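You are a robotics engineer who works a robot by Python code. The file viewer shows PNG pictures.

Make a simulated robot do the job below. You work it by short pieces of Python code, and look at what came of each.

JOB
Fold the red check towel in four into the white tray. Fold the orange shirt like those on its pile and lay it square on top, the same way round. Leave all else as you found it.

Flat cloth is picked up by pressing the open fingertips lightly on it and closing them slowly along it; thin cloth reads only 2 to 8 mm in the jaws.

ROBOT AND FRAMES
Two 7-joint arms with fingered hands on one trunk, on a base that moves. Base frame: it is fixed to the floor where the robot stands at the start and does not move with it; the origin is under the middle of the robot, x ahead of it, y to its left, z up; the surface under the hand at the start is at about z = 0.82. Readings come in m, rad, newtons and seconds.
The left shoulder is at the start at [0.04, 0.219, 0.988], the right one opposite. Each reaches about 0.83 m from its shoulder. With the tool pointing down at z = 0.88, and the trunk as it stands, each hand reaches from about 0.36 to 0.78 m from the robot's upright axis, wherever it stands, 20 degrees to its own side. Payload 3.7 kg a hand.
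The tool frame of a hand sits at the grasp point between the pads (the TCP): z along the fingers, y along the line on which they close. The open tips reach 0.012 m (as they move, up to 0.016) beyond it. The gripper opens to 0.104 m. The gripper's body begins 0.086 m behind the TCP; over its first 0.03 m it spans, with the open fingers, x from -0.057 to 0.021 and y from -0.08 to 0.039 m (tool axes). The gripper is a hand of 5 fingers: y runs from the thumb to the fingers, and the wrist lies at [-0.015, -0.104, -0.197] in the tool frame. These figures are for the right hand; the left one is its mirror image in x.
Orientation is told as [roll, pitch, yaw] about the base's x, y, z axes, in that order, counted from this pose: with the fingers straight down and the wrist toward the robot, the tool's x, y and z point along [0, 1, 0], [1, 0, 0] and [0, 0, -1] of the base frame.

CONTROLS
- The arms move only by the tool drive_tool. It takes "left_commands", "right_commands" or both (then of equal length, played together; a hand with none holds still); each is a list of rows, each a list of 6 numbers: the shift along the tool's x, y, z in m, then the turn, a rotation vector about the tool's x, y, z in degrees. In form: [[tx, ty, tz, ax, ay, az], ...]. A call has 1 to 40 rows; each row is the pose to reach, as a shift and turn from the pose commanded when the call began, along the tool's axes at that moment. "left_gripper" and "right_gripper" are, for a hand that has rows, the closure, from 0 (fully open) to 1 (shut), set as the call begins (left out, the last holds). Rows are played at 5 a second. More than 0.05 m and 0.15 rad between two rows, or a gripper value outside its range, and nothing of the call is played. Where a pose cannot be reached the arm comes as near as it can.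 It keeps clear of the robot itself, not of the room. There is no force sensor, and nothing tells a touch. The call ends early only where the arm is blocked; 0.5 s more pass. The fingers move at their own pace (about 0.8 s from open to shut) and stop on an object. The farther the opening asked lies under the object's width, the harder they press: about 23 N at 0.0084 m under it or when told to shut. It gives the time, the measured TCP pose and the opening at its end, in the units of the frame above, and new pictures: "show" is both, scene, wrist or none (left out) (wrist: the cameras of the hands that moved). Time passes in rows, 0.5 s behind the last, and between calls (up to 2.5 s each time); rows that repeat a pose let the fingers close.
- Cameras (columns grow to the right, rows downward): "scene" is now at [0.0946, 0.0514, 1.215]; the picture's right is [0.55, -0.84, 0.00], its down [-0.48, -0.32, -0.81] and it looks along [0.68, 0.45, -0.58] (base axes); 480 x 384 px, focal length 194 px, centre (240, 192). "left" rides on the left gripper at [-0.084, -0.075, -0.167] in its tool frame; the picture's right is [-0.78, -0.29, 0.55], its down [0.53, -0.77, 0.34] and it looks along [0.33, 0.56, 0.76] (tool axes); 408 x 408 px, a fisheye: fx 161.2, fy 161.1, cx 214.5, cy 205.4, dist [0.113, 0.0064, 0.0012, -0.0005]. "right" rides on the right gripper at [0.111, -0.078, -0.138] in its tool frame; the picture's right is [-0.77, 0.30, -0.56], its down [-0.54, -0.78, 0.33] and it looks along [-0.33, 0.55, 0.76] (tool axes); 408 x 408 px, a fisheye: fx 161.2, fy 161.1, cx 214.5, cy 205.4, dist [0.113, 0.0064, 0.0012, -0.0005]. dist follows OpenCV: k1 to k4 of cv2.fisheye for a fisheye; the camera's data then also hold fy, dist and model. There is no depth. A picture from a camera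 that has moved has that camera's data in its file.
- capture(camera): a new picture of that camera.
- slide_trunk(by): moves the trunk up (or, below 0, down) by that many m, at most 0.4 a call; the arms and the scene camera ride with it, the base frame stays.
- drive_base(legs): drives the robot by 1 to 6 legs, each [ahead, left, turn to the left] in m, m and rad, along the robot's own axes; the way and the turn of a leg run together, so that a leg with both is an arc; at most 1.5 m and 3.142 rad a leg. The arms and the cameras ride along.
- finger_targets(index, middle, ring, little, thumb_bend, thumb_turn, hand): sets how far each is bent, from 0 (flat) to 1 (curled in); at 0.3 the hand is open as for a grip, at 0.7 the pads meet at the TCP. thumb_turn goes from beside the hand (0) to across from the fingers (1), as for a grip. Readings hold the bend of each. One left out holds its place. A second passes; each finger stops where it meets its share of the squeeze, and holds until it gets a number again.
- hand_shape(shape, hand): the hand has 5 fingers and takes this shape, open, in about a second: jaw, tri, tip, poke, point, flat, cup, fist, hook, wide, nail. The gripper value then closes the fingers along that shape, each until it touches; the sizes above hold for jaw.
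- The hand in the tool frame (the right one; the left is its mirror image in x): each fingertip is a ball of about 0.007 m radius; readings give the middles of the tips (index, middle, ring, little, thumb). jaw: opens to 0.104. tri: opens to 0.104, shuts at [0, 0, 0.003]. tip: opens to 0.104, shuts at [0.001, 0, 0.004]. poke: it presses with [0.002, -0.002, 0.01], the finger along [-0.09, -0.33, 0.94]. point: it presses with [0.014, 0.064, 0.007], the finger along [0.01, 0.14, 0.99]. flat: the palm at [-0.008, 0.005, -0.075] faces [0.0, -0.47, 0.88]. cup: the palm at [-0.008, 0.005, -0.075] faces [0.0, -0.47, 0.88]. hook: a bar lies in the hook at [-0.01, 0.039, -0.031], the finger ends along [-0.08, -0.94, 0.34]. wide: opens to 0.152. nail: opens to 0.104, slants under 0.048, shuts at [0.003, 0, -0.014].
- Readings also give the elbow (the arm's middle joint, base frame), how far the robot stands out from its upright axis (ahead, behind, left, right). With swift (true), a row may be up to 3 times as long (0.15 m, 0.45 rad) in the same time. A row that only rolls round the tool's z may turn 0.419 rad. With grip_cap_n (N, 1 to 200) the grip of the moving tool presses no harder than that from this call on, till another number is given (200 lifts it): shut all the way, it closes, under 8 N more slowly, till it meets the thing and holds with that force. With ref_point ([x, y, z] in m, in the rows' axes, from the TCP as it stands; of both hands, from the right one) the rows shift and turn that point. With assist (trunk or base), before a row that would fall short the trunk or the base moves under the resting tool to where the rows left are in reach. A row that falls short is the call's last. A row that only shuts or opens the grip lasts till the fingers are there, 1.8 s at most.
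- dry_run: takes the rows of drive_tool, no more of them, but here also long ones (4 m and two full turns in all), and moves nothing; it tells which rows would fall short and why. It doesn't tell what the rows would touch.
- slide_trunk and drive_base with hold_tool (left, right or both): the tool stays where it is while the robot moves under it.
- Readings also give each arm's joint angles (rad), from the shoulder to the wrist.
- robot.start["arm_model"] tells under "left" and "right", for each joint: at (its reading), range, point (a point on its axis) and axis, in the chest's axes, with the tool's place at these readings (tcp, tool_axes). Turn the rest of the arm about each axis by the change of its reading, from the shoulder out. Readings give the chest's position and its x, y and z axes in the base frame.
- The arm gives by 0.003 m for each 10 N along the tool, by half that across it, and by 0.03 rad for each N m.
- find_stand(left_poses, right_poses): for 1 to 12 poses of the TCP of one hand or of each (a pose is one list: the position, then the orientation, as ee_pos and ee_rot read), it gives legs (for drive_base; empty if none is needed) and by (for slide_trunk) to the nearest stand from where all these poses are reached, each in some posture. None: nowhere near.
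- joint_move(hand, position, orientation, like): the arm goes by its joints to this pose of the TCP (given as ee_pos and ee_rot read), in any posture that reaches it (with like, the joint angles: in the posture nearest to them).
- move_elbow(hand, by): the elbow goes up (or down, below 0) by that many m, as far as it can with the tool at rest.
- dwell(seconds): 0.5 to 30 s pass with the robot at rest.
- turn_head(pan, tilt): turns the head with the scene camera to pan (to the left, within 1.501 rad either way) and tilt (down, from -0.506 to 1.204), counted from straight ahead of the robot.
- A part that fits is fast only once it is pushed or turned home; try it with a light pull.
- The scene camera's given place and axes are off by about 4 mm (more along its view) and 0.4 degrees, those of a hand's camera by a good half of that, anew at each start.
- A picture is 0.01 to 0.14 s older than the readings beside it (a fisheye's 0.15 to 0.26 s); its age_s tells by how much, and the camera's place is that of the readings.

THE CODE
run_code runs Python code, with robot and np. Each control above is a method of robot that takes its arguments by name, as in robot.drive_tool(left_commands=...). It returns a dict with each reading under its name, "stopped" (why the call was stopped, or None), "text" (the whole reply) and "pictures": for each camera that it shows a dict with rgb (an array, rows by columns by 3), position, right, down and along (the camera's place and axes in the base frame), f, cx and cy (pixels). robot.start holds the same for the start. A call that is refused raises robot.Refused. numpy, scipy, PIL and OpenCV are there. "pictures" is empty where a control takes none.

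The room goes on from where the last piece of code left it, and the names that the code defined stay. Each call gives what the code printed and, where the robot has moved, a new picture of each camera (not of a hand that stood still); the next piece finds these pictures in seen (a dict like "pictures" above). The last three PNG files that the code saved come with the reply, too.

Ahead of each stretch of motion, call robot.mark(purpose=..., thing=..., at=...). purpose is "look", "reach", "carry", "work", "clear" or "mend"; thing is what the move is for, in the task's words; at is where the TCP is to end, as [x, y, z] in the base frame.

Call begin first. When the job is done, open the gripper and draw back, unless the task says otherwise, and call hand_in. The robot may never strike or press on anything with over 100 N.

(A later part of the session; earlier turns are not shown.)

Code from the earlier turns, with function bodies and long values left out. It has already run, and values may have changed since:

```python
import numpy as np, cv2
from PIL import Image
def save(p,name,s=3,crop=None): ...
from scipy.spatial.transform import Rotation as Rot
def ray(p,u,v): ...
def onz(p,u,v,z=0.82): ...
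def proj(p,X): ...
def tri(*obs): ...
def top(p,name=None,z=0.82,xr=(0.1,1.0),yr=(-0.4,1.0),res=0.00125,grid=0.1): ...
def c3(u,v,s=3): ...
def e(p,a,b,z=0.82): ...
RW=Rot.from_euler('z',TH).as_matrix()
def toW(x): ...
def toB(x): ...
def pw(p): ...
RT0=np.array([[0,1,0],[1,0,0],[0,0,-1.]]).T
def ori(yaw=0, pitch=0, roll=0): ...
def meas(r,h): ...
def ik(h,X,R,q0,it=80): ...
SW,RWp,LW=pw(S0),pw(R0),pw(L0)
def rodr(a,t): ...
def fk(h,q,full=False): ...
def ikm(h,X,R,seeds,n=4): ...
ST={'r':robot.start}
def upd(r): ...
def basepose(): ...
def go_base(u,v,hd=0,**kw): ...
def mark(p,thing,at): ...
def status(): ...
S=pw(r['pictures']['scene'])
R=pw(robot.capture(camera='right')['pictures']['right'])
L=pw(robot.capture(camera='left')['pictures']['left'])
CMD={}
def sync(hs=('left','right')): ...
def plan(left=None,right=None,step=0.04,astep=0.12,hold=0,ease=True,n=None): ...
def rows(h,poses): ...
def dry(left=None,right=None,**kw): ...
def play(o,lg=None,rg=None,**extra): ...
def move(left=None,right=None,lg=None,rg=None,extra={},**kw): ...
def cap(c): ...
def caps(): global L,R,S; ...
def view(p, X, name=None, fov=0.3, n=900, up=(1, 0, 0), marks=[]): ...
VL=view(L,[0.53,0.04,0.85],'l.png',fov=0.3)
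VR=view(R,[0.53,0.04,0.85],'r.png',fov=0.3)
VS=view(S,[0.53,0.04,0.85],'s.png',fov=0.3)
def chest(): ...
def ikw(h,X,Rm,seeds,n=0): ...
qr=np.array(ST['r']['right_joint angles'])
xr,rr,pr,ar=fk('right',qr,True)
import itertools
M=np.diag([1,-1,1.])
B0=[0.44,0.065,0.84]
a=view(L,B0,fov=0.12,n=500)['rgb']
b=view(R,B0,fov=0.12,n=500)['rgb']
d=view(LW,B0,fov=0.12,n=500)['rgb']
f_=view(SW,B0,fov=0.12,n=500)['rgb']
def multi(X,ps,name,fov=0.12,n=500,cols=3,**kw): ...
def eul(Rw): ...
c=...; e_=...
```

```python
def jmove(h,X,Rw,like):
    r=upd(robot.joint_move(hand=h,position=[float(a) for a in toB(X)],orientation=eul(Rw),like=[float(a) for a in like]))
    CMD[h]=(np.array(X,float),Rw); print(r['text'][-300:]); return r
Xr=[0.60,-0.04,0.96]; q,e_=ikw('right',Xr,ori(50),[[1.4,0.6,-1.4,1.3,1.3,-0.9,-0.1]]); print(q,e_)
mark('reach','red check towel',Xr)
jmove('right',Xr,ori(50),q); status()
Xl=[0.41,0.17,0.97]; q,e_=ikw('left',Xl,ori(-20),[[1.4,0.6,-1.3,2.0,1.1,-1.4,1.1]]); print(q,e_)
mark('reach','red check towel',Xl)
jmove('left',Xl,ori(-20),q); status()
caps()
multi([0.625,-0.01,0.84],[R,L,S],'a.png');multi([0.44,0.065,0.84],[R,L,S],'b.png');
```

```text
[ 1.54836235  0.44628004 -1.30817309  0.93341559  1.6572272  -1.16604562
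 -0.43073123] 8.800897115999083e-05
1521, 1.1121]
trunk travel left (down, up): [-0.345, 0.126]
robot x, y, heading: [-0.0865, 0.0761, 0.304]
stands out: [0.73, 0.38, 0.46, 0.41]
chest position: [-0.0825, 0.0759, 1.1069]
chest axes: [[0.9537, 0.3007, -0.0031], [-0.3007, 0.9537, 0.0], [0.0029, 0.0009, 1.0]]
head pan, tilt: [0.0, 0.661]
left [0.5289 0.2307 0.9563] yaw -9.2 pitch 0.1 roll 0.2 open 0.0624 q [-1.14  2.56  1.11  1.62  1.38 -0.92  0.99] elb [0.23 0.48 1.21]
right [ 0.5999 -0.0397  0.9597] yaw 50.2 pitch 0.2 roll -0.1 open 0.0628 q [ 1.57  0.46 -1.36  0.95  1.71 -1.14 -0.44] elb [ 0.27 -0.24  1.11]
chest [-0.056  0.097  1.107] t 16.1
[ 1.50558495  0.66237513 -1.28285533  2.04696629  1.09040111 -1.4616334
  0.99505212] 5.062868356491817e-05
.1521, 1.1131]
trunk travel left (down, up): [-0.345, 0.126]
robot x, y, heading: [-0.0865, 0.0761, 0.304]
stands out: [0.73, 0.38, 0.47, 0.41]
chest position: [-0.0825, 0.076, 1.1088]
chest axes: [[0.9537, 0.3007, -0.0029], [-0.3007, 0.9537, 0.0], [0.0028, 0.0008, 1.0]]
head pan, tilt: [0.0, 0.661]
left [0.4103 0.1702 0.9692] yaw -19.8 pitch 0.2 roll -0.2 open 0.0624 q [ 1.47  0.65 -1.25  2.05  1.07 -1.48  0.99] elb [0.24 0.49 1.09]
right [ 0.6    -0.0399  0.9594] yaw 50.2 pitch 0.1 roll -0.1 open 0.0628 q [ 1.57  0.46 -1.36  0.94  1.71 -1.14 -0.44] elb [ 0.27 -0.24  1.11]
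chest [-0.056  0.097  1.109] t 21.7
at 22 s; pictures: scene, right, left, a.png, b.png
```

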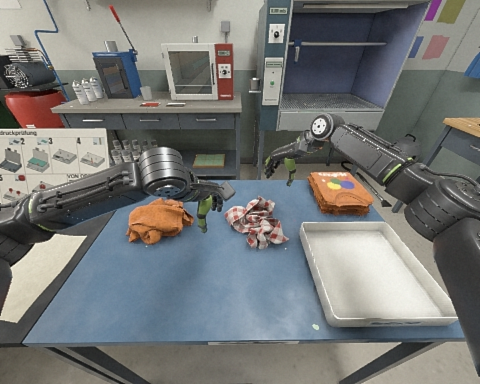

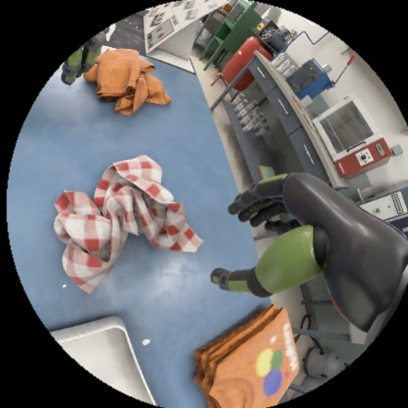

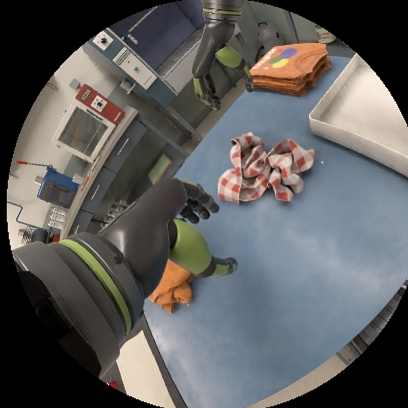

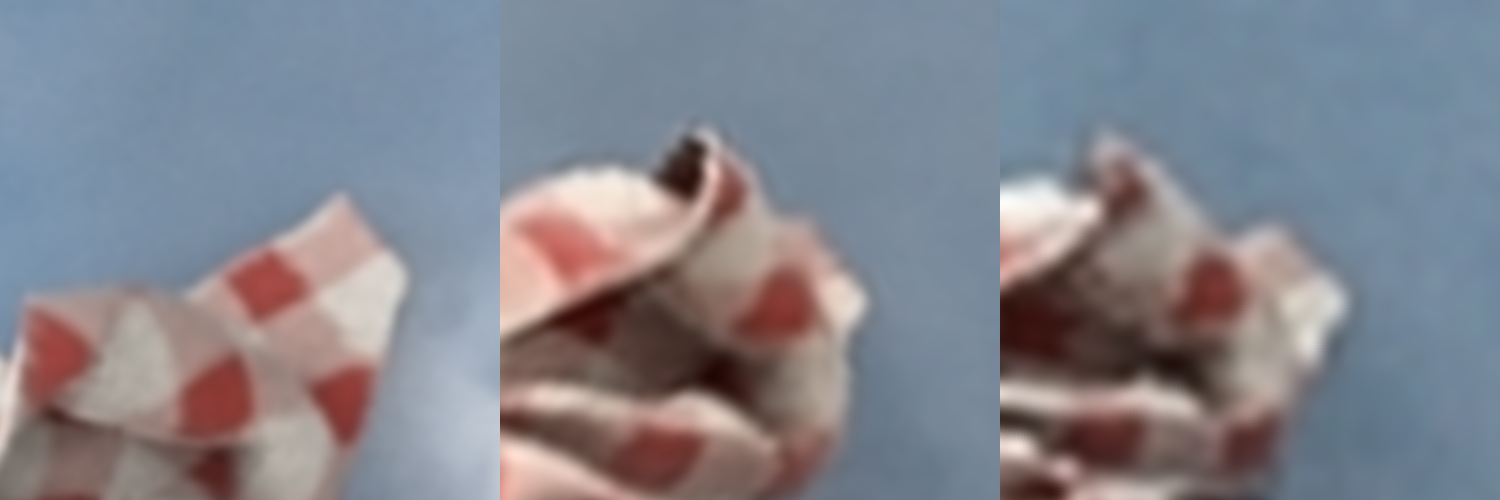

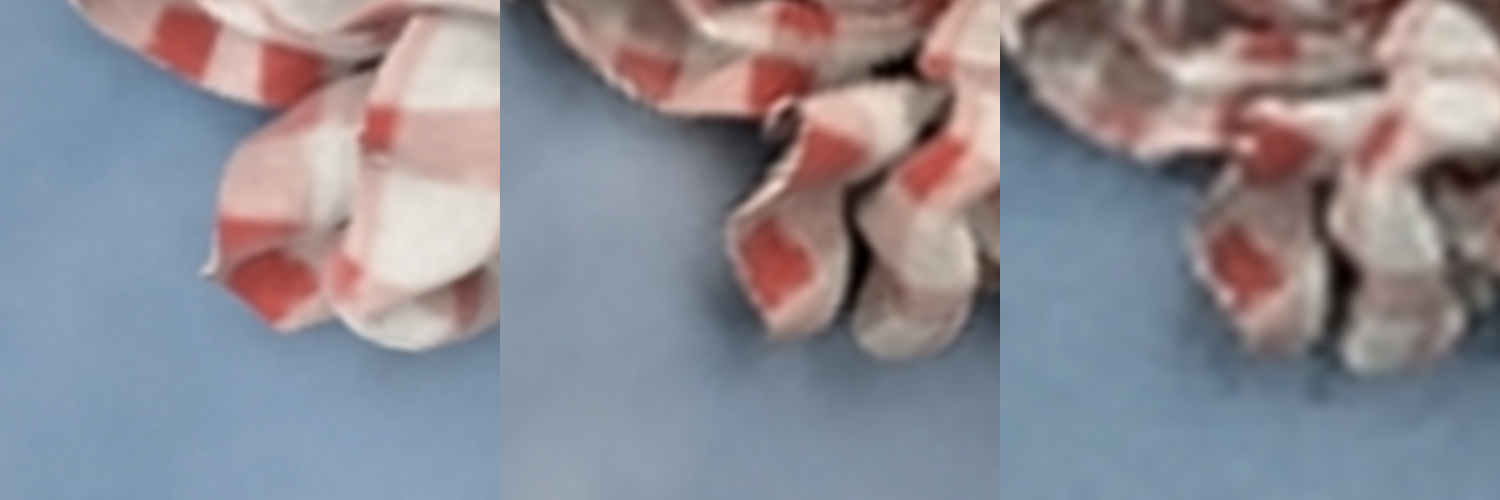

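```python
va=view(R,[0.625,-0.01,0.84],fov=0.12,n=500)
print(tri((va,342,193),(VR,630,200)), onz(va,342,193,0.824), onz(va,408,275,0.828), onz(va,265,285,0.825))
mark('reach','red check towel',[0.634,-0.019,0.828])
move(None,[([0.634,-0.019,0.87],ori(50)),([0.634,-0.019,0.845],ori(50))],step=0.03)
move(None,[[0.634,-0.019,0.829]],step=0.008)
print(ST['r']['right_fingertips'])
R=cap('right'); view(R,[0.634,-0.019,0.83],'a.png',fov=0.2,up=(0,0,1));
```

```text
(array([ 0.6493, -0.0313,  0.8253]), [0.0012, 0.0012]) [ 0.64962178 -0.03233366  0.824     ] [ 0.62242889 -0.04759495  0.828     ] [ 0.62322815 -0.01215444  0.825     ]
  right at [ 0.6339 -0.0193  0.8455] err mm [-0.1 -0.3  0.5] deg [ 0.   0.  -0.2] open 0.0628
  right at [ 0.6343 -0.019   0.8295] err mm [0.3 0.  0.5] deg [ 0.1  0.1 -0.2] open 0.0628
[[0.0062, 0.0382, 0.0038], [-0.0114, 0.0377, 0.0036], [-0.0271, 0.0393, -0.0005], [-0.0425, 0.0381, -0.0117], [0.0006, -0.0387, 0.0027]]
at 25 s; pictures: scene, right, a.png
```

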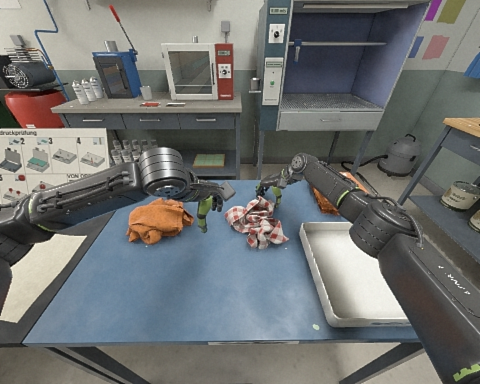

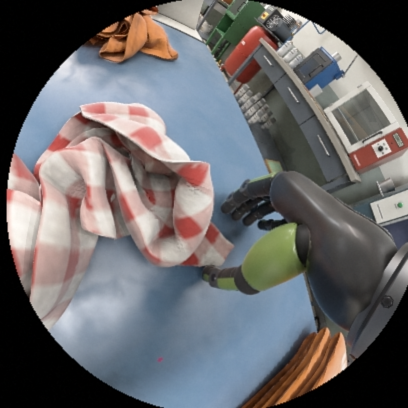

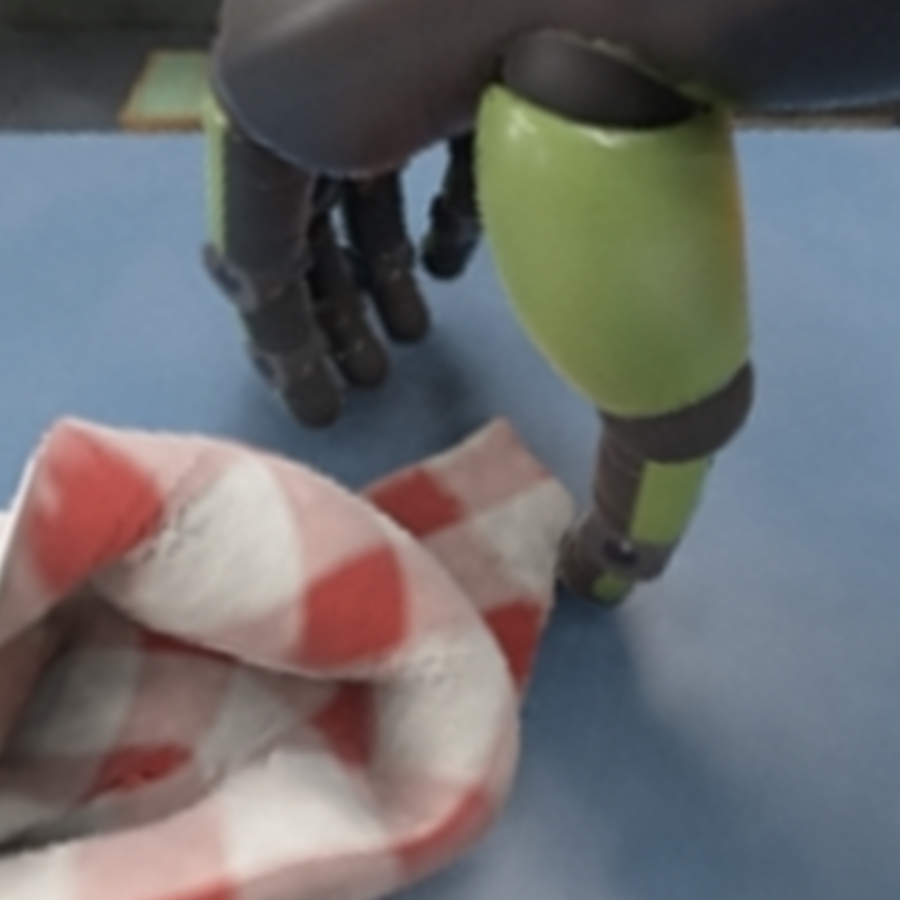

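```python
move(None,[[0.636,-0.021,0.825]],n=1)
print(ST['r']['right_fingertips'],ST['r']['right_bend'])
```

```text
right at [ 0.6359 -0.0197  0.8287] err mm [-0.1  1.3  3.7] deg [-0.1  0.1 -0.2] open 0.0632
[[0.0062, 0.0382, 0.0038], [-0.0114, 0.0377, 0.0036], [-0.0271, 0.0393, -0.0005], [-0.0425, 0.0381, -0.0117], [0.0009, -0.0395, 0.0028]] [0.46, 0.46, 0.46, 0.47, 0.46, 0.99]
at 26 s; pictures: scene
```

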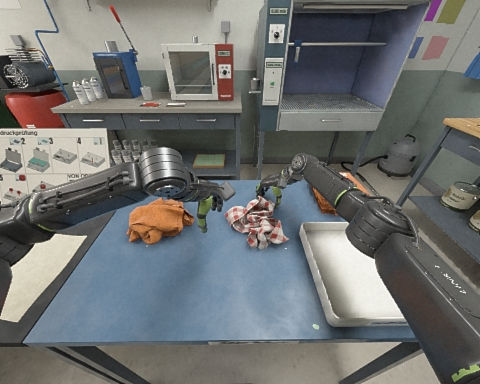

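```python
def pinch(left=None,right=None,vals=(0.7,1.0)):
    for g in vals:
        r=move([left] if left is not None else None,[right] if right is not None else None,lg=g if left is not None else None,rg=g if right is not None else None,n=1)
    return r
pinch(right=[0.636,-0.021,0.827])
print(ST['r']['right_fingertips'],ST['r']['right_bend'])
R=cap('right'); view(R,[0.634,-0.019,0.83],'a.png',fov=0.2,up=(0,0,1),n=600);
mark('work','red check towel',[0.63,-0.05,0.90])
move([([0.42,0.12,0.95],ori(-30)),([0.43,0.08,0.90],ori(-35))],[[0.636,-0.025,0.86],[0.63,-0.05,0.90]],lg=0.5,step=0.025)
caps()
view(R,[0.63,-0.05,0.89],'b.png',fov=0.25,up=(0,0,1),n=600);
vb=multi([0.44,0.065,0.84],[R,L,S],'c.png')
```

```text
right at [ 0.6357 -0.0218  0.8293] err mm [-0.3 -0.8  2.3] deg [-0.1  0.1 -0.2] open 0.0362
  right at [ 0.6358 -0.0212  0.8273] err mm [-0.2 -0.2  0.3] deg [ 0.   0.  -0.2] open 0.0164
[[0.0038, 0.011, 0.0022], [-0.0112, 0.0109, 0.002], [-0.0268, 0.0116, 0.0012], [-0.0438, 0.0131, -0.012], [0.002, -0.0053, -0.0022]] [0.7, 0.69, 0.67, 0.67, 0.64, 1.0]
  left at [0.4304 0.0798 0.8996] err mm [ 0.4 -0.2 -0.4] deg [-0.2  0.3  0.3] open 0.0512
  right at [ 0.6301 -0.0501  0.8999] err mm [ 0.1 -0.1 -0.1] deg [ 0.1  0.1 -0.2] open 0.0
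at 30 s; pictures: scene, right, left, a.png, b.png, c.png
```

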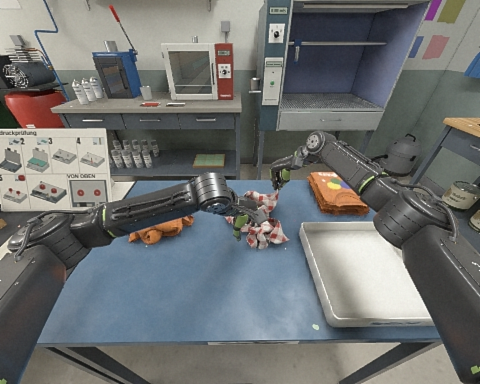

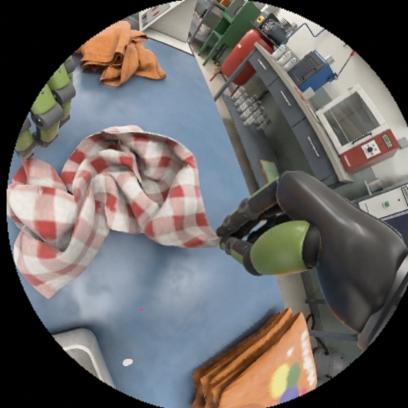

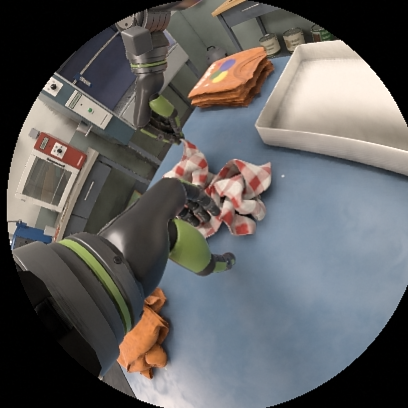

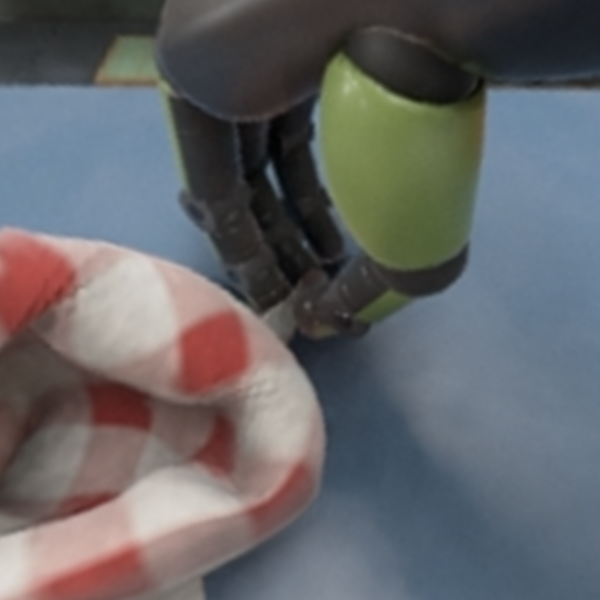

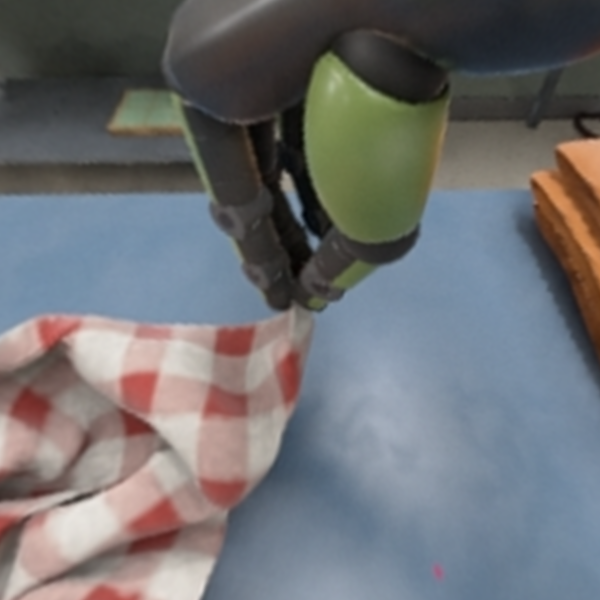

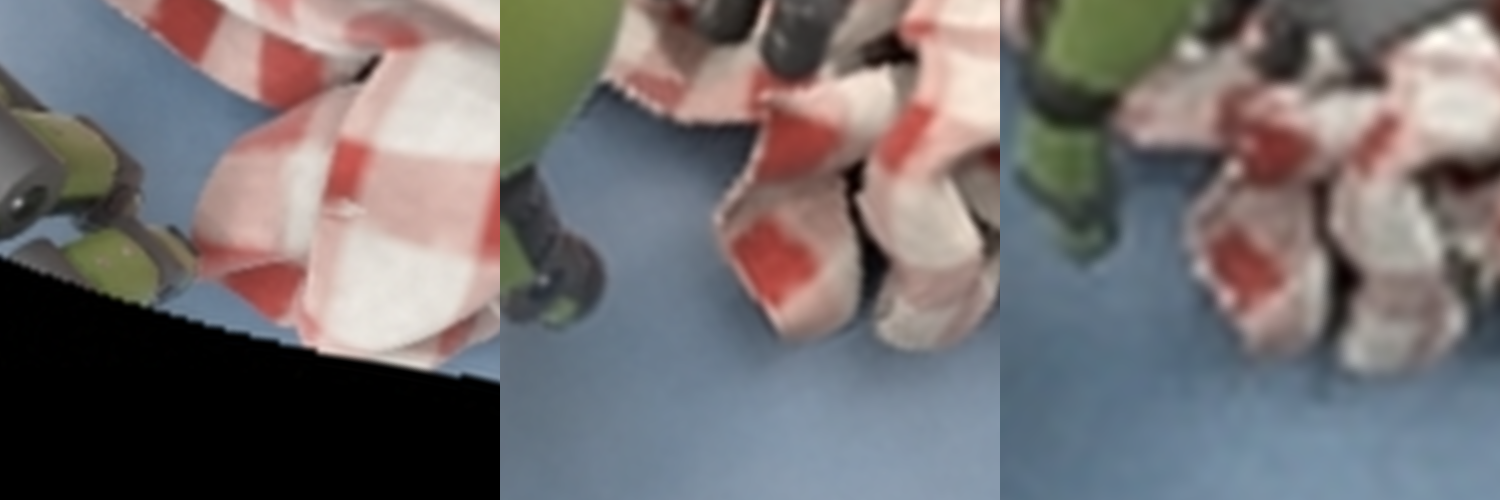

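```python
print('Btip',tri((vb[1],282,338),(VL,374,795)),'B2',tri((vb[1],215,218),(VL,350,748)),'red top',tri((vb[1],265,180),(VL,420,700)))
mark('reach','red check towel',[0.424,0.068,0.829])
move([([0.424,0.068,0.875],ori(0)),([0.424,0.068,0.832],ori(0))],None,lg=0.62,step=0.015)
L=cap('left'); view(L,[0.424,0.068,0.835],'a.png',fov=0.16,up=(0,0,1),n=700);
```

```text
Btip (array([0.4212, 0.0574, 0.8307]), [0.0003, 0.0003]) B2 (array([0.4365, 0.0736, 0.8598]), [0.0017, 0.0017]) red top (array([0.4469, 0.0587, 0.8644]), [0.0031, 0.0031])
  left at [0.4242 0.0677 0.8336] err mm [ 0.2 -0.3  1.6] deg [-0.1 -0.1  0. ] open 0.0392
at 32 s; pictures: scene, left, a.png
```

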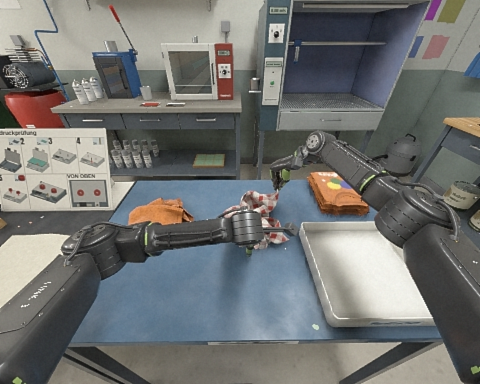

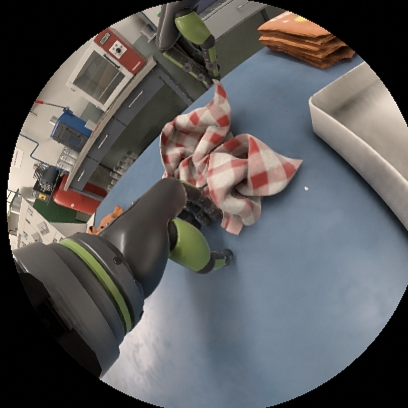

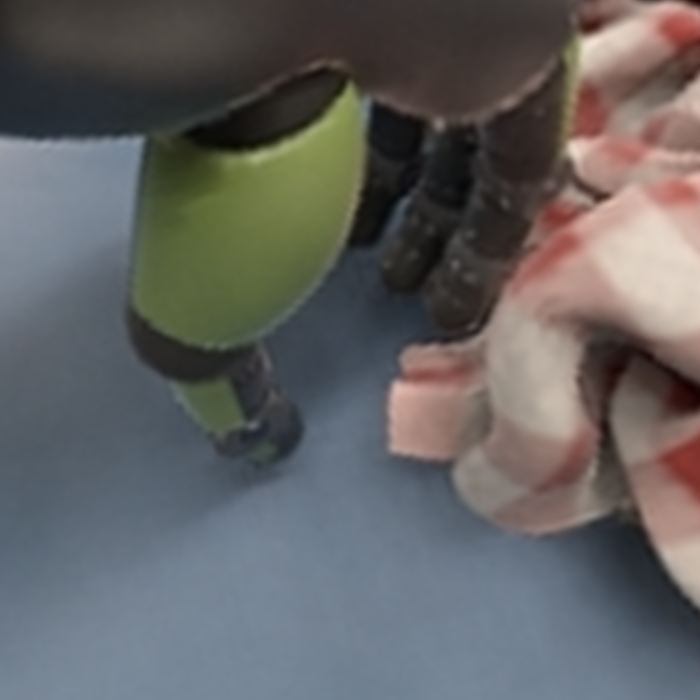

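```python
vq=view(L,[0.424,0.068,0.835],fov=0.16,up=(0,0,1),n=700)
for z in(0.822,0.83): print(onz(vq,388,455,z).round(4),onz(vq,390,380,z).round(4),onz(vq,455,460,z).round(4),onz(vq,465,490,z).round(4))
print(proj(vq,[0.399,0.068,0.829]),proj(vq,[0.449,0.062,0.829]))
```

```text
[0.4162 0.0476 0.822 ] [0.431  0.0614 0.822 ] [0.4262 0.0361 0.822 ] [0.4222 0.0295 0.822 ]
[0.413  0.0448 0.83  ] [0.4272 0.058  0.83  ] [0.4225 0.0339 0.83  ] [0.4188 0.0276 0.83  ]
[269.6032037  429.68936255] [441.04897667 319.41731744]
at 32 s; pictures: none, as the robot has not moved
```

```python
w=[([0.425,0.054,0.831],ori(22))]
d=dry(w,None)
if 'every row' in d['text']:
    move(w,None)
    L=cap('left'); view(L,[0.424,0.055,0.835],'a.png',fov=0.16,up=(0,0,1),n=600);
    pinch(left=[0.425,0.054,0.829],vals=(0.8,1.0))
    mark('work','red check towel',[0.41,0.11,0.91])
    move([([0.422,0.06,0.86],ori(18)),([0.41,0.11,0.91],ori(0))],None,step=0.025)
    caps()
    view(L,[0.41,0.11,0.90],'b.png',fov=0.25,up=(0,0,1),n=600);
    view(R,[0.5,0.03,0.87],'c.png',fov=0.35,up=(0,0,1),n=800);
```

```text
rows 5 every row is in reach
left fingertips at the last pose, as now bent (base frame): [[0.414, 0.19, 0.827], [0.404, 0.204, 0.827], [0.394, 0.217, 0.831], [0.386, 0.23, 0.843], [0.369, 0.161, 0.828]]
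  left at [0.4256 0.0544 0.8334] err mm [0.6 0.4 2.4] deg [-0.  -0.2  0. ] open 0.04
  left at [0.4249 0.0523 0.8339] err mm [-0.1 -1.7  4.9] deg [-0.3  0.2 -0.2] open 0.024
  left at [0.4255 0.0534 0.8317] err mm [ 0.5 -0.6  2.7] deg [-0.1 -0.1 -0.1] open 0.014
  left at [0.41   0.1098 0.91  ] err mm [ 0.  -0.2 -0. ] deg [ 0.2 -0.2  0.1] open 0.0
at 39 s; pictures: scene, left, a.png, b.png, c.png
```

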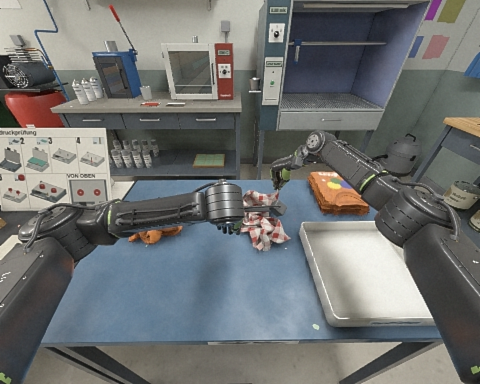

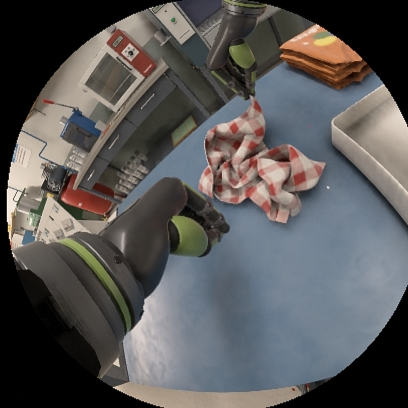

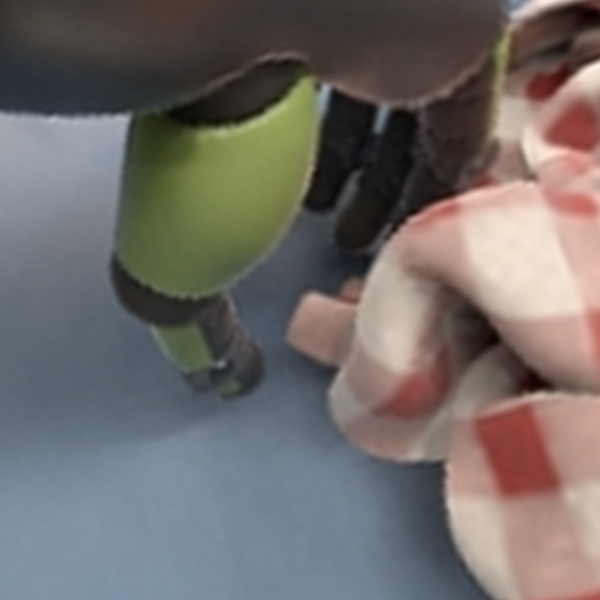

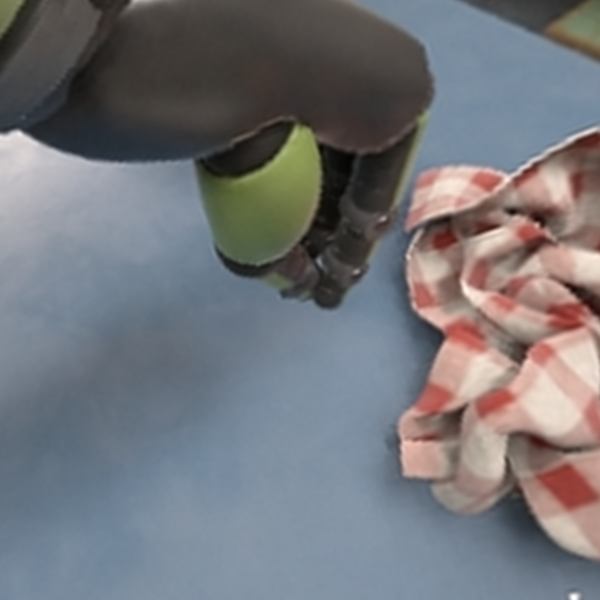

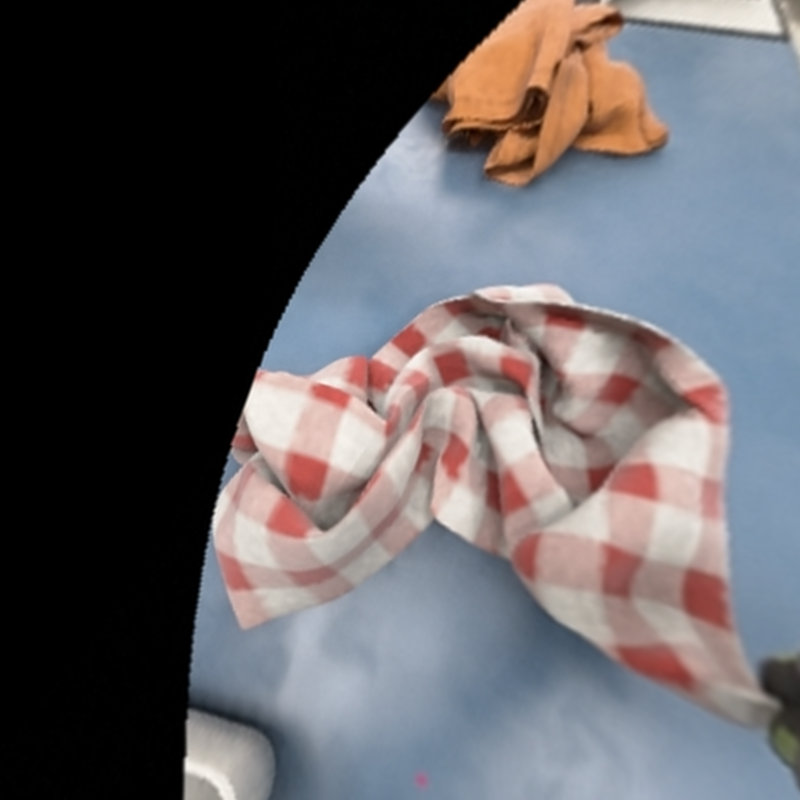

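```python
print(ST['r']['left_fingertips'],ST['r']['right_fingertips'])
vb=multi([0.435,0.05,0.835],[L,S],'a.png',fov=0.14,n=700,cols=2)
top(L,'b.png',z=0.824,xr=(0.35,0.6),yr=(-0.1,0.2),res=0.0003,grid=0.02);
```

```text
[[-0.0094, -0.0005, 0.0022], [0.0116, 0.0032, 0.0029], [0.0276, 0.0038, 0.0015], [0.0427, 0.006, -0.0124], [-0.0008, 0.0067, -0.0016]] [[0.0057, 0.0049, 0.0047], [-0.013, 0.0038, 0.0036], [-0.0268, 0.0003, -0.0006], [-0.0428, 0.0021, -0.0127], [-0.0022, -0.0043, 0.001]]
at 39 s; pictures: a.png, b.png
```

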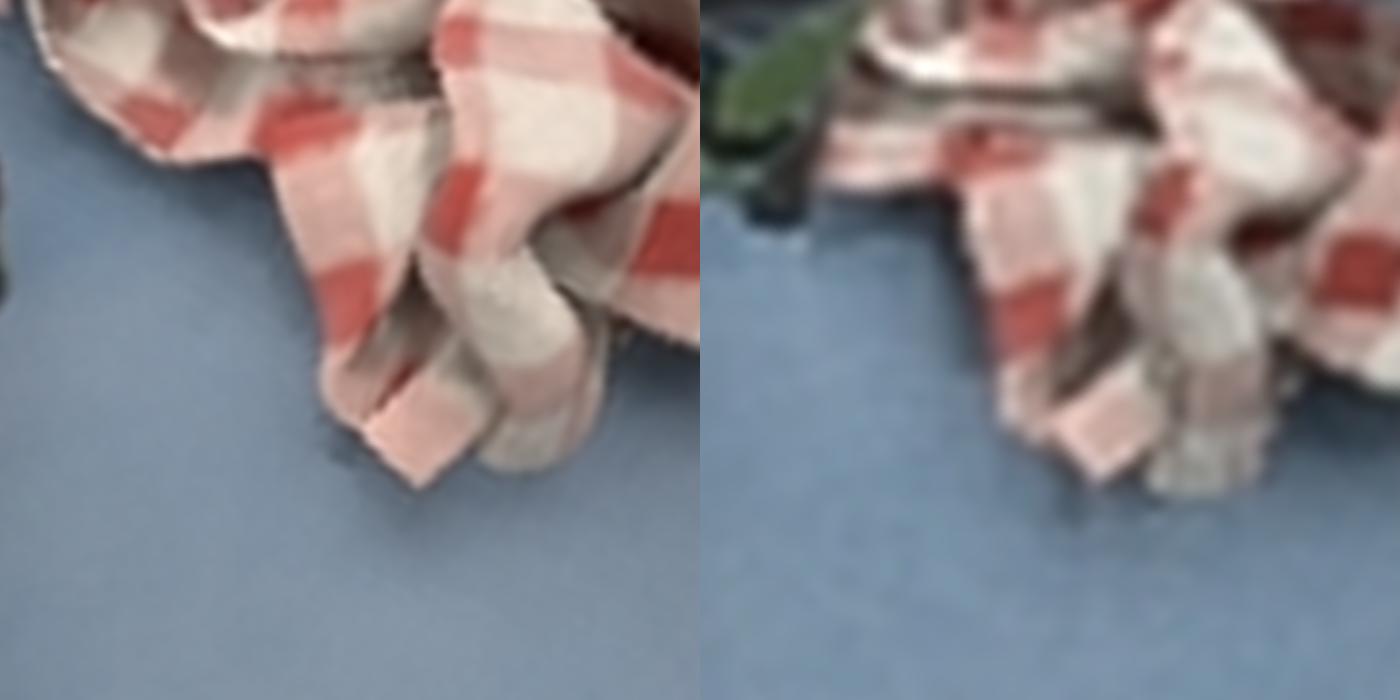

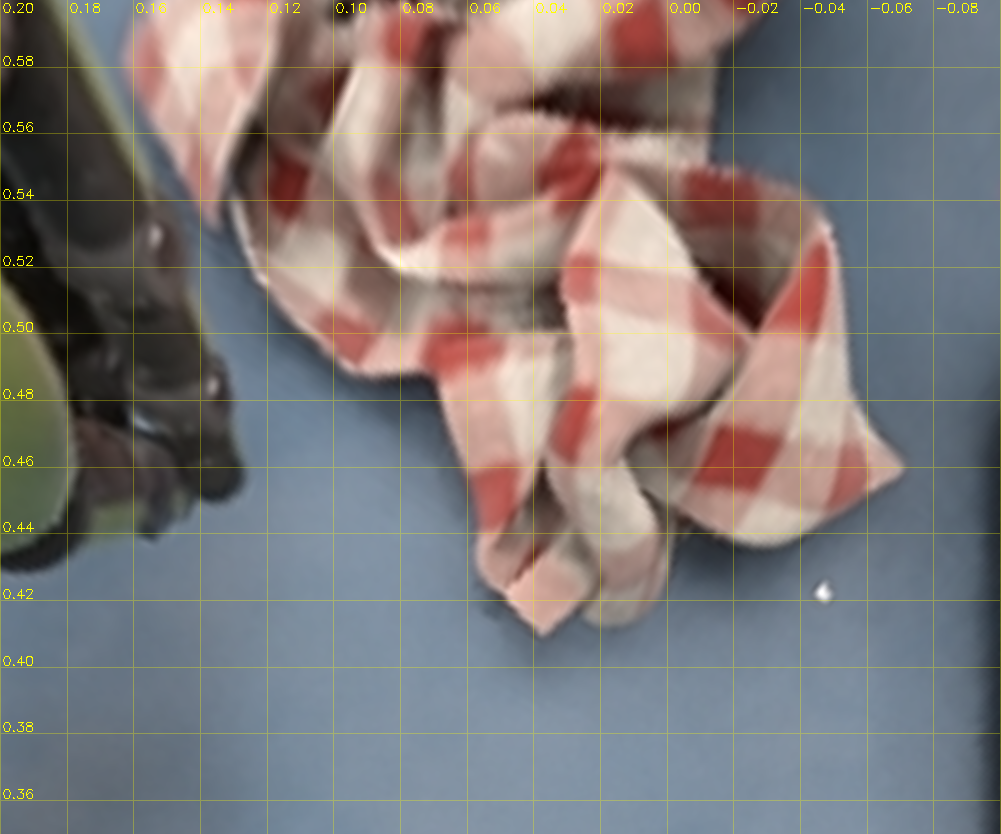

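```python
mark('mend','red check towel',[0.431,0.043,0.831])
move([([0.431,0.046,0.885],ori(-5)),([0.431,0.043,0.8315],ori(-5))],None,lg=0.52,step=0.018)
L=cap('left'); view(L,[0.43,0.045,0.835],'a.png',fov=0.16,up=(0,0,1),n=700,marks=[[0.431,0.043,0.825]]);
```

```text
left at [0.4316 0.0414 0.8356] err mm [ 0.6 -1.6  4.1] deg [-0.2 -0.6  0.1] open 0.0488
at 42 s; pictures: scene, left, a.png
```

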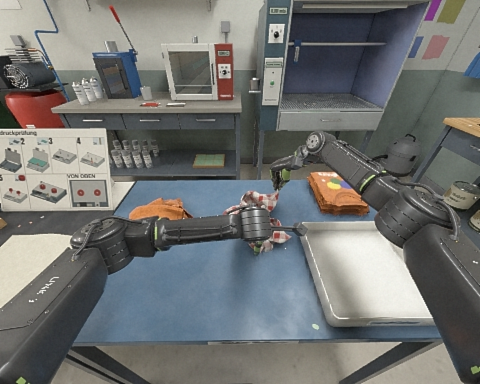

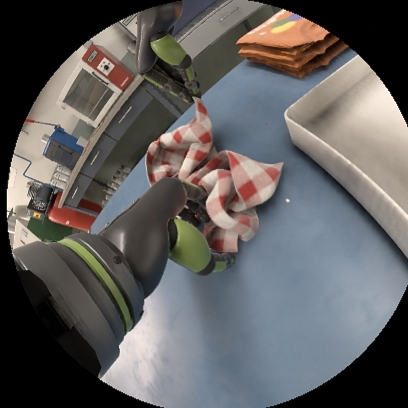

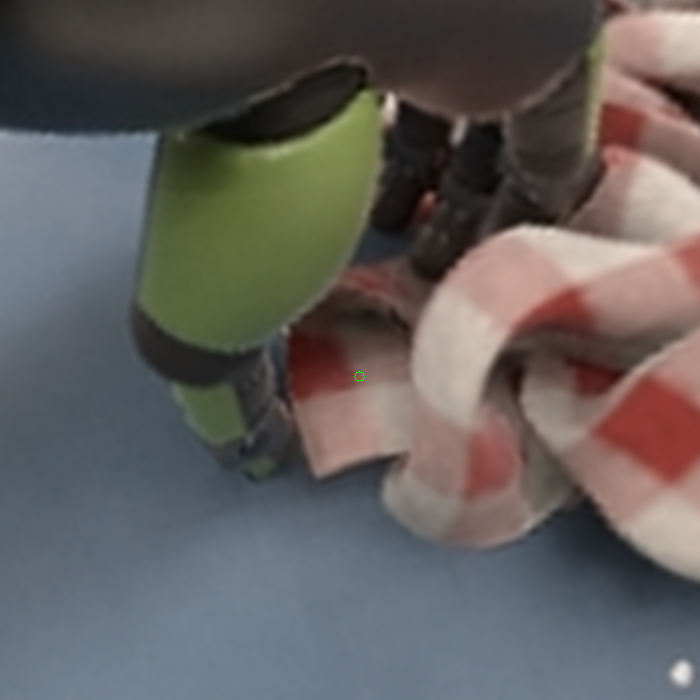

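```python
pinch(left=[0.431,0.043,0.831],vals=(0.75,1.0))
print(ST['r']['left_fingertips'],ST['r']['left_bend'])
mark('work','red check towel',[0.42,0.12,0.93])
move([([0.43,0.05,0.865],ori(-5)),([0.42,0.12,0.93],ori(-20))],[[0.62,-0.055,0.92],[0.60,-0.07,0.95]],step=0.025)
print(ST['r']['left_fingertips'],ST['r']['left_bend'])
caps()
view(L,[0.42,0.12,0.92],'b.png',fov=0.25,up=(0,0,1),n=600);
view(R,[0.5,0.03,0.89],'c.png',fov=0.35,up=(0,0,1),n=800);
```

```text
left at [0.432  0.042  0.8339] err mm [ 1.  -1.   2.9] deg [-0.1 -0.3 -0. ] open 0.0238
  left at [0.4323 0.0421 0.8345] err mm [ 1.3 -0.9  3.5] deg [-0.1 -0.3  0.1] open 0.014
[[-0.0056, 0.0115, 0.0018], [0.0112, 0.0131, 0.0033], [0.0276, 0.0093, 0.0], [0.0435, 0.0126, -0.0118], [-0.0007, -0.0036, -0.0002]] [0.68, 0.67, 0.68, 0.68, 0.67, 1.0]
  left at [0.4204 0.1198 0.93  ] err mm [ 0.4 -0.2 -0. ] deg [ 0.1 -0.   0. ] open 0.005
  right at [ 0.5998 -0.0704  0.9502] err mm [-0.2 -0.4  0.2] deg [ 0.1  0.1 -0.3] open 0.0
[[-0.0083, 0.009, 0.0037], [0.0105, 0.0067, 0.0021], [0.0292, 0.0042, 0.0], [0.0435, 0.0053, -0.0124], [-0.0023, 0.0031, -0.0013]] [0.7, 0.7, 0.71, 0.71, 0.71, 1.0]
at 48 s; pictures: scene, right, left, b.png, c.png
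```

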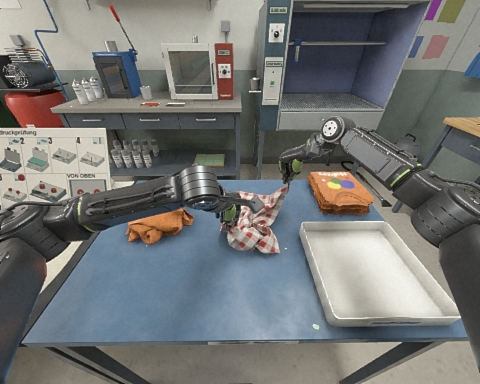

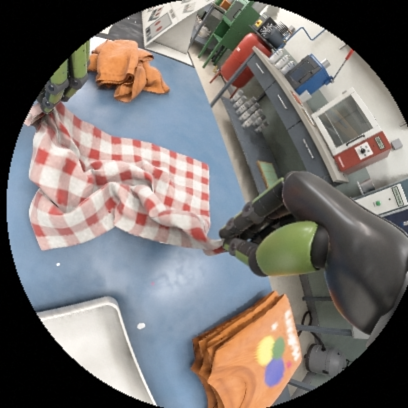

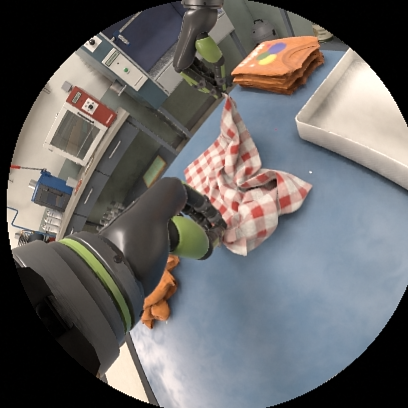

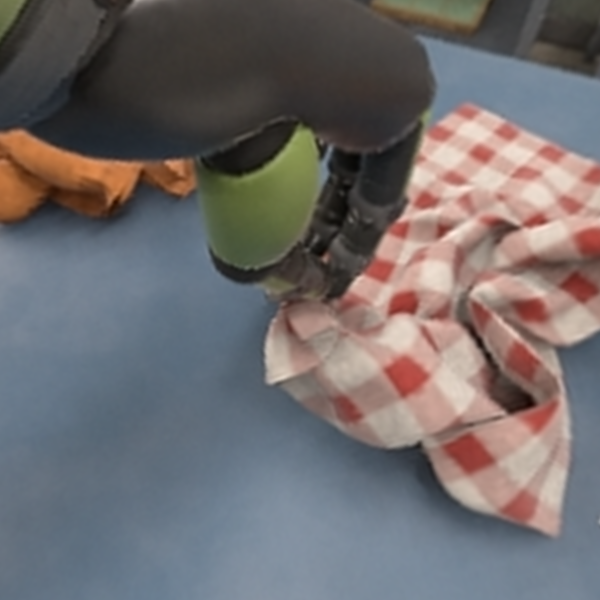

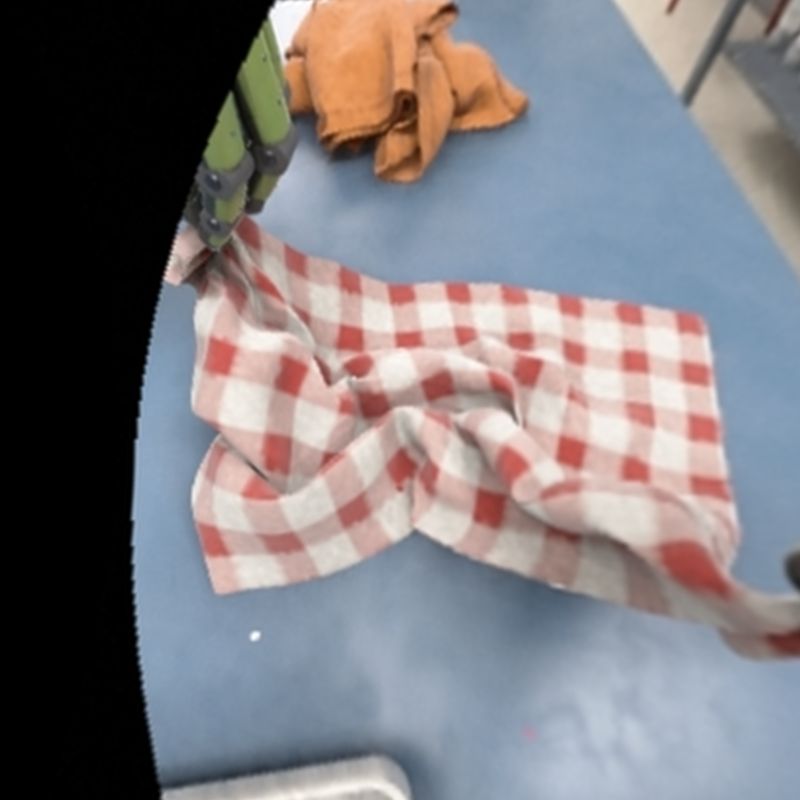

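```python
top(R,'a.png',z=0.821,xr=(0.25,0.8),yr=(-0.2,0.4),res=0.0006,grid=0.05);top(L,'b.png',z=0.823,xr=(0.25,0.8),yr=(-0.2,0.4),res=0.0006,grid=0.05);
view(S,[0.52,0.04,0.86],'c.png',fov=0.45,up=(0,0,1));
```

```text
at 48 s; pictures: a.png, b.png, c.png
```

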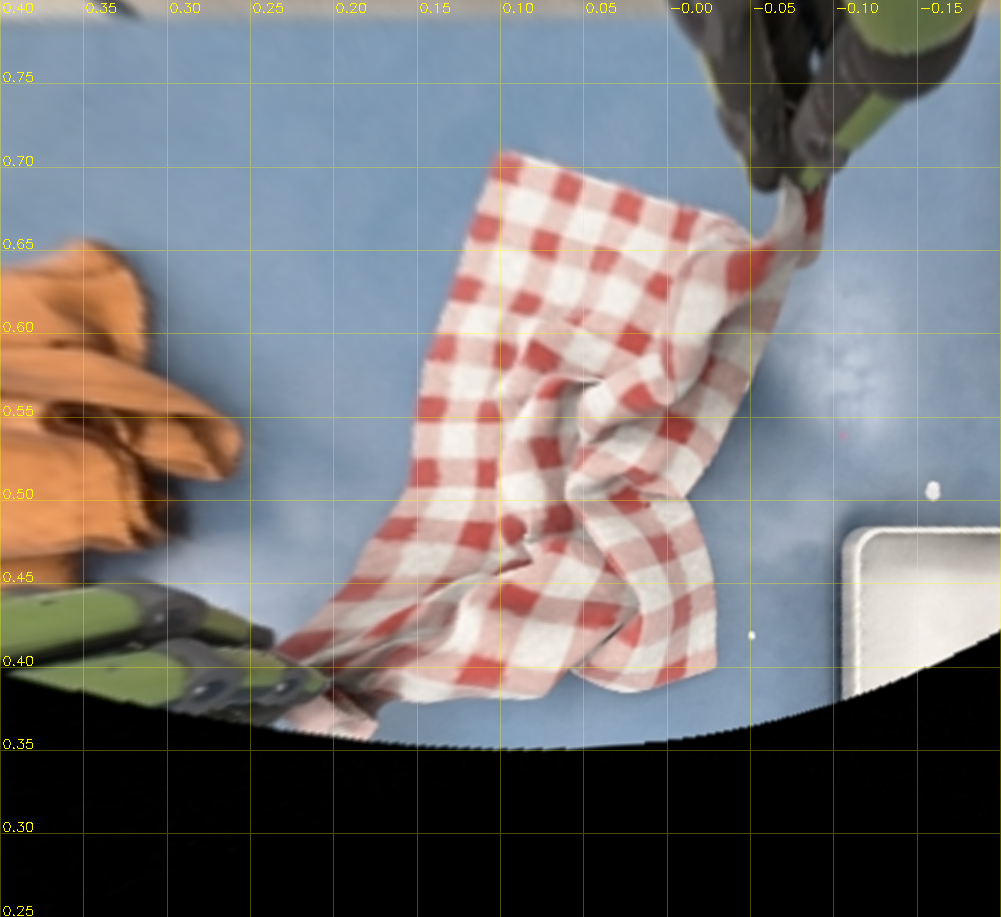

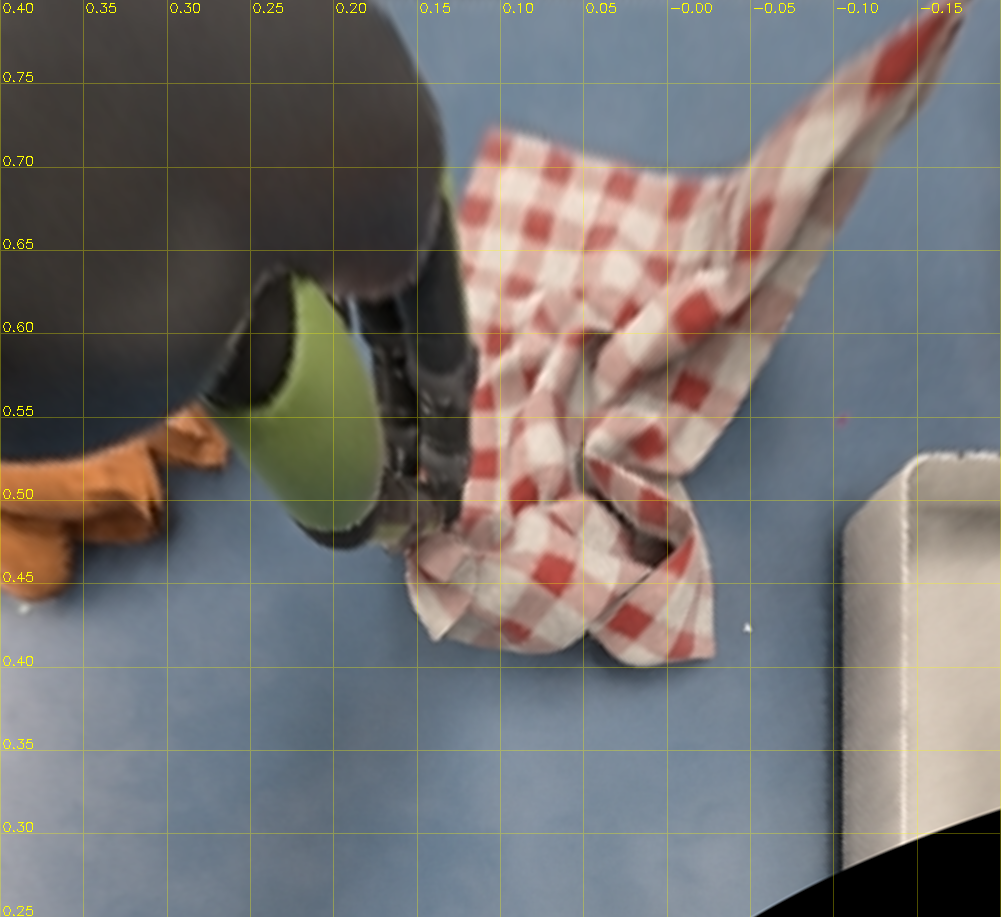

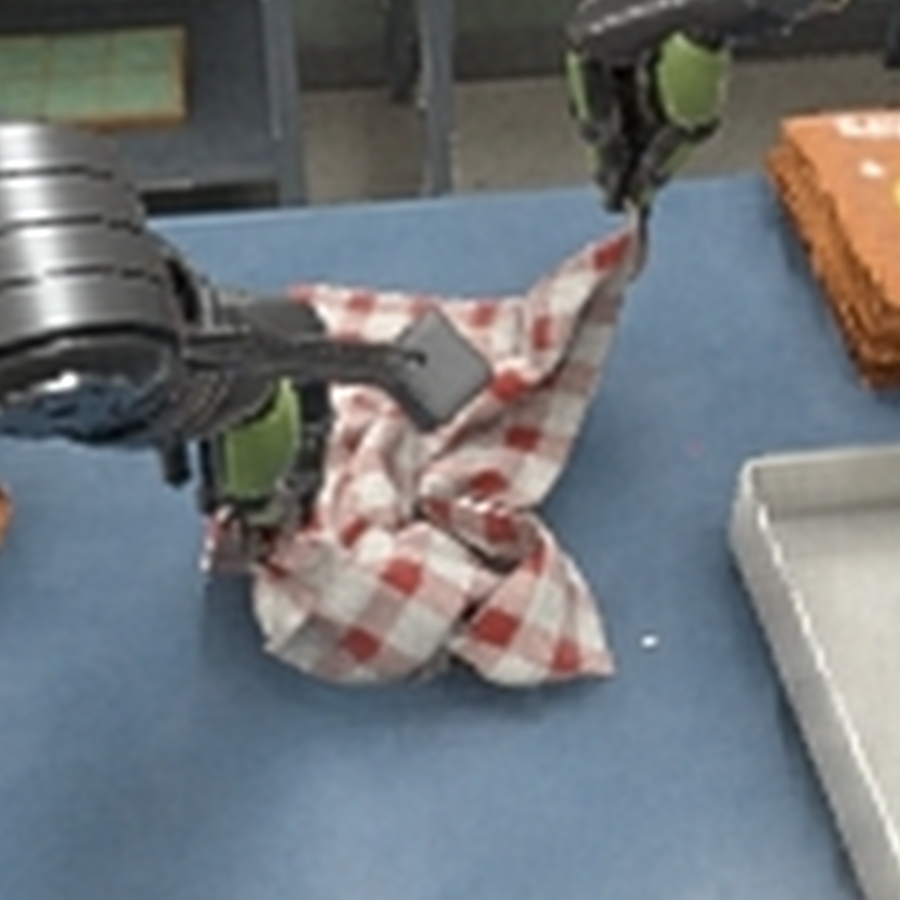

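```python
lw=[([0.35,0.17,0.89],ori(-35)),([0.295,0.21,0.85],ori(-50))]; rw=[([0.59,-0.07,0.92],ori(48)),([0.575,-0.07,0.89],ori(45))]
d=dry(lw,rw)
if 'every row' in d['text']:
    mark('work','red check towel',[0.295,0.21,0.85])
    move(lw,rw,step=0.025)
    mark('reach','red check towel',[0.58,0.18,0.94])
    move([[0.295,0.21,0.85]],None,lg=0.45,n=1)
    move([([0.31,0.215,0.91],ori(-48)),([0.45,0.21,0.96],ori(-40)),([0.57,0.19,0.945],ori(-40))],None)
    caps()
    top(R,'a.png',z=0.821,xr=(0.2,0.8),yr=(-0.2,0.4),res=0.0006,grid=0.05);top(L,'b.png',z=0.823,xr=(0.2,0.8),yr=(-0.2,0.4),res=0.0006,grid=0.05);
```

```text
rows 7 every row is in reach
left fingertips at the last pose, as now bent (base frame): [[0.222, 0.277, 0.847], [0.231, 0.294, 0.848], [0.238, 0.31, 0.85], [0.248, 0.321, 0.862], [0.221, 0.285, 0.852]]
right fingertips at the last pose, as now bent (base frame): [[0.567, 0.111, 0.885], [0.583, 0.102, 0.886], [0.594, 0.092, 0.89], [0.609, 0.086, 0.902], [0.57, 0.1, 0.889]]
  left at [0.2949 0.2101 0.8497] err mm [-0.1  0.1 -0.3] deg [ 0.1  0.1 -0. ] open 0.0048
  right at [ 0.5745 -0.0695  0.8901] err mm [-0.5  0.5  0.1] deg [-0.1  0.1  0.1] open 0.0
  left at [0.2949 0.2103 0.8498] err mm [-0.1  0.3 -0.2] deg [ 0.2  0.1 -0. ] open 0.0556
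  left at [0.5705 0.1892 0.9447] err mm [ 0.5 -0.8 -0.3] deg [-0.1 -0.1 -0.1] open 0.0558
at 56 s; pictures: scene, right, left, a.png, b.png
```

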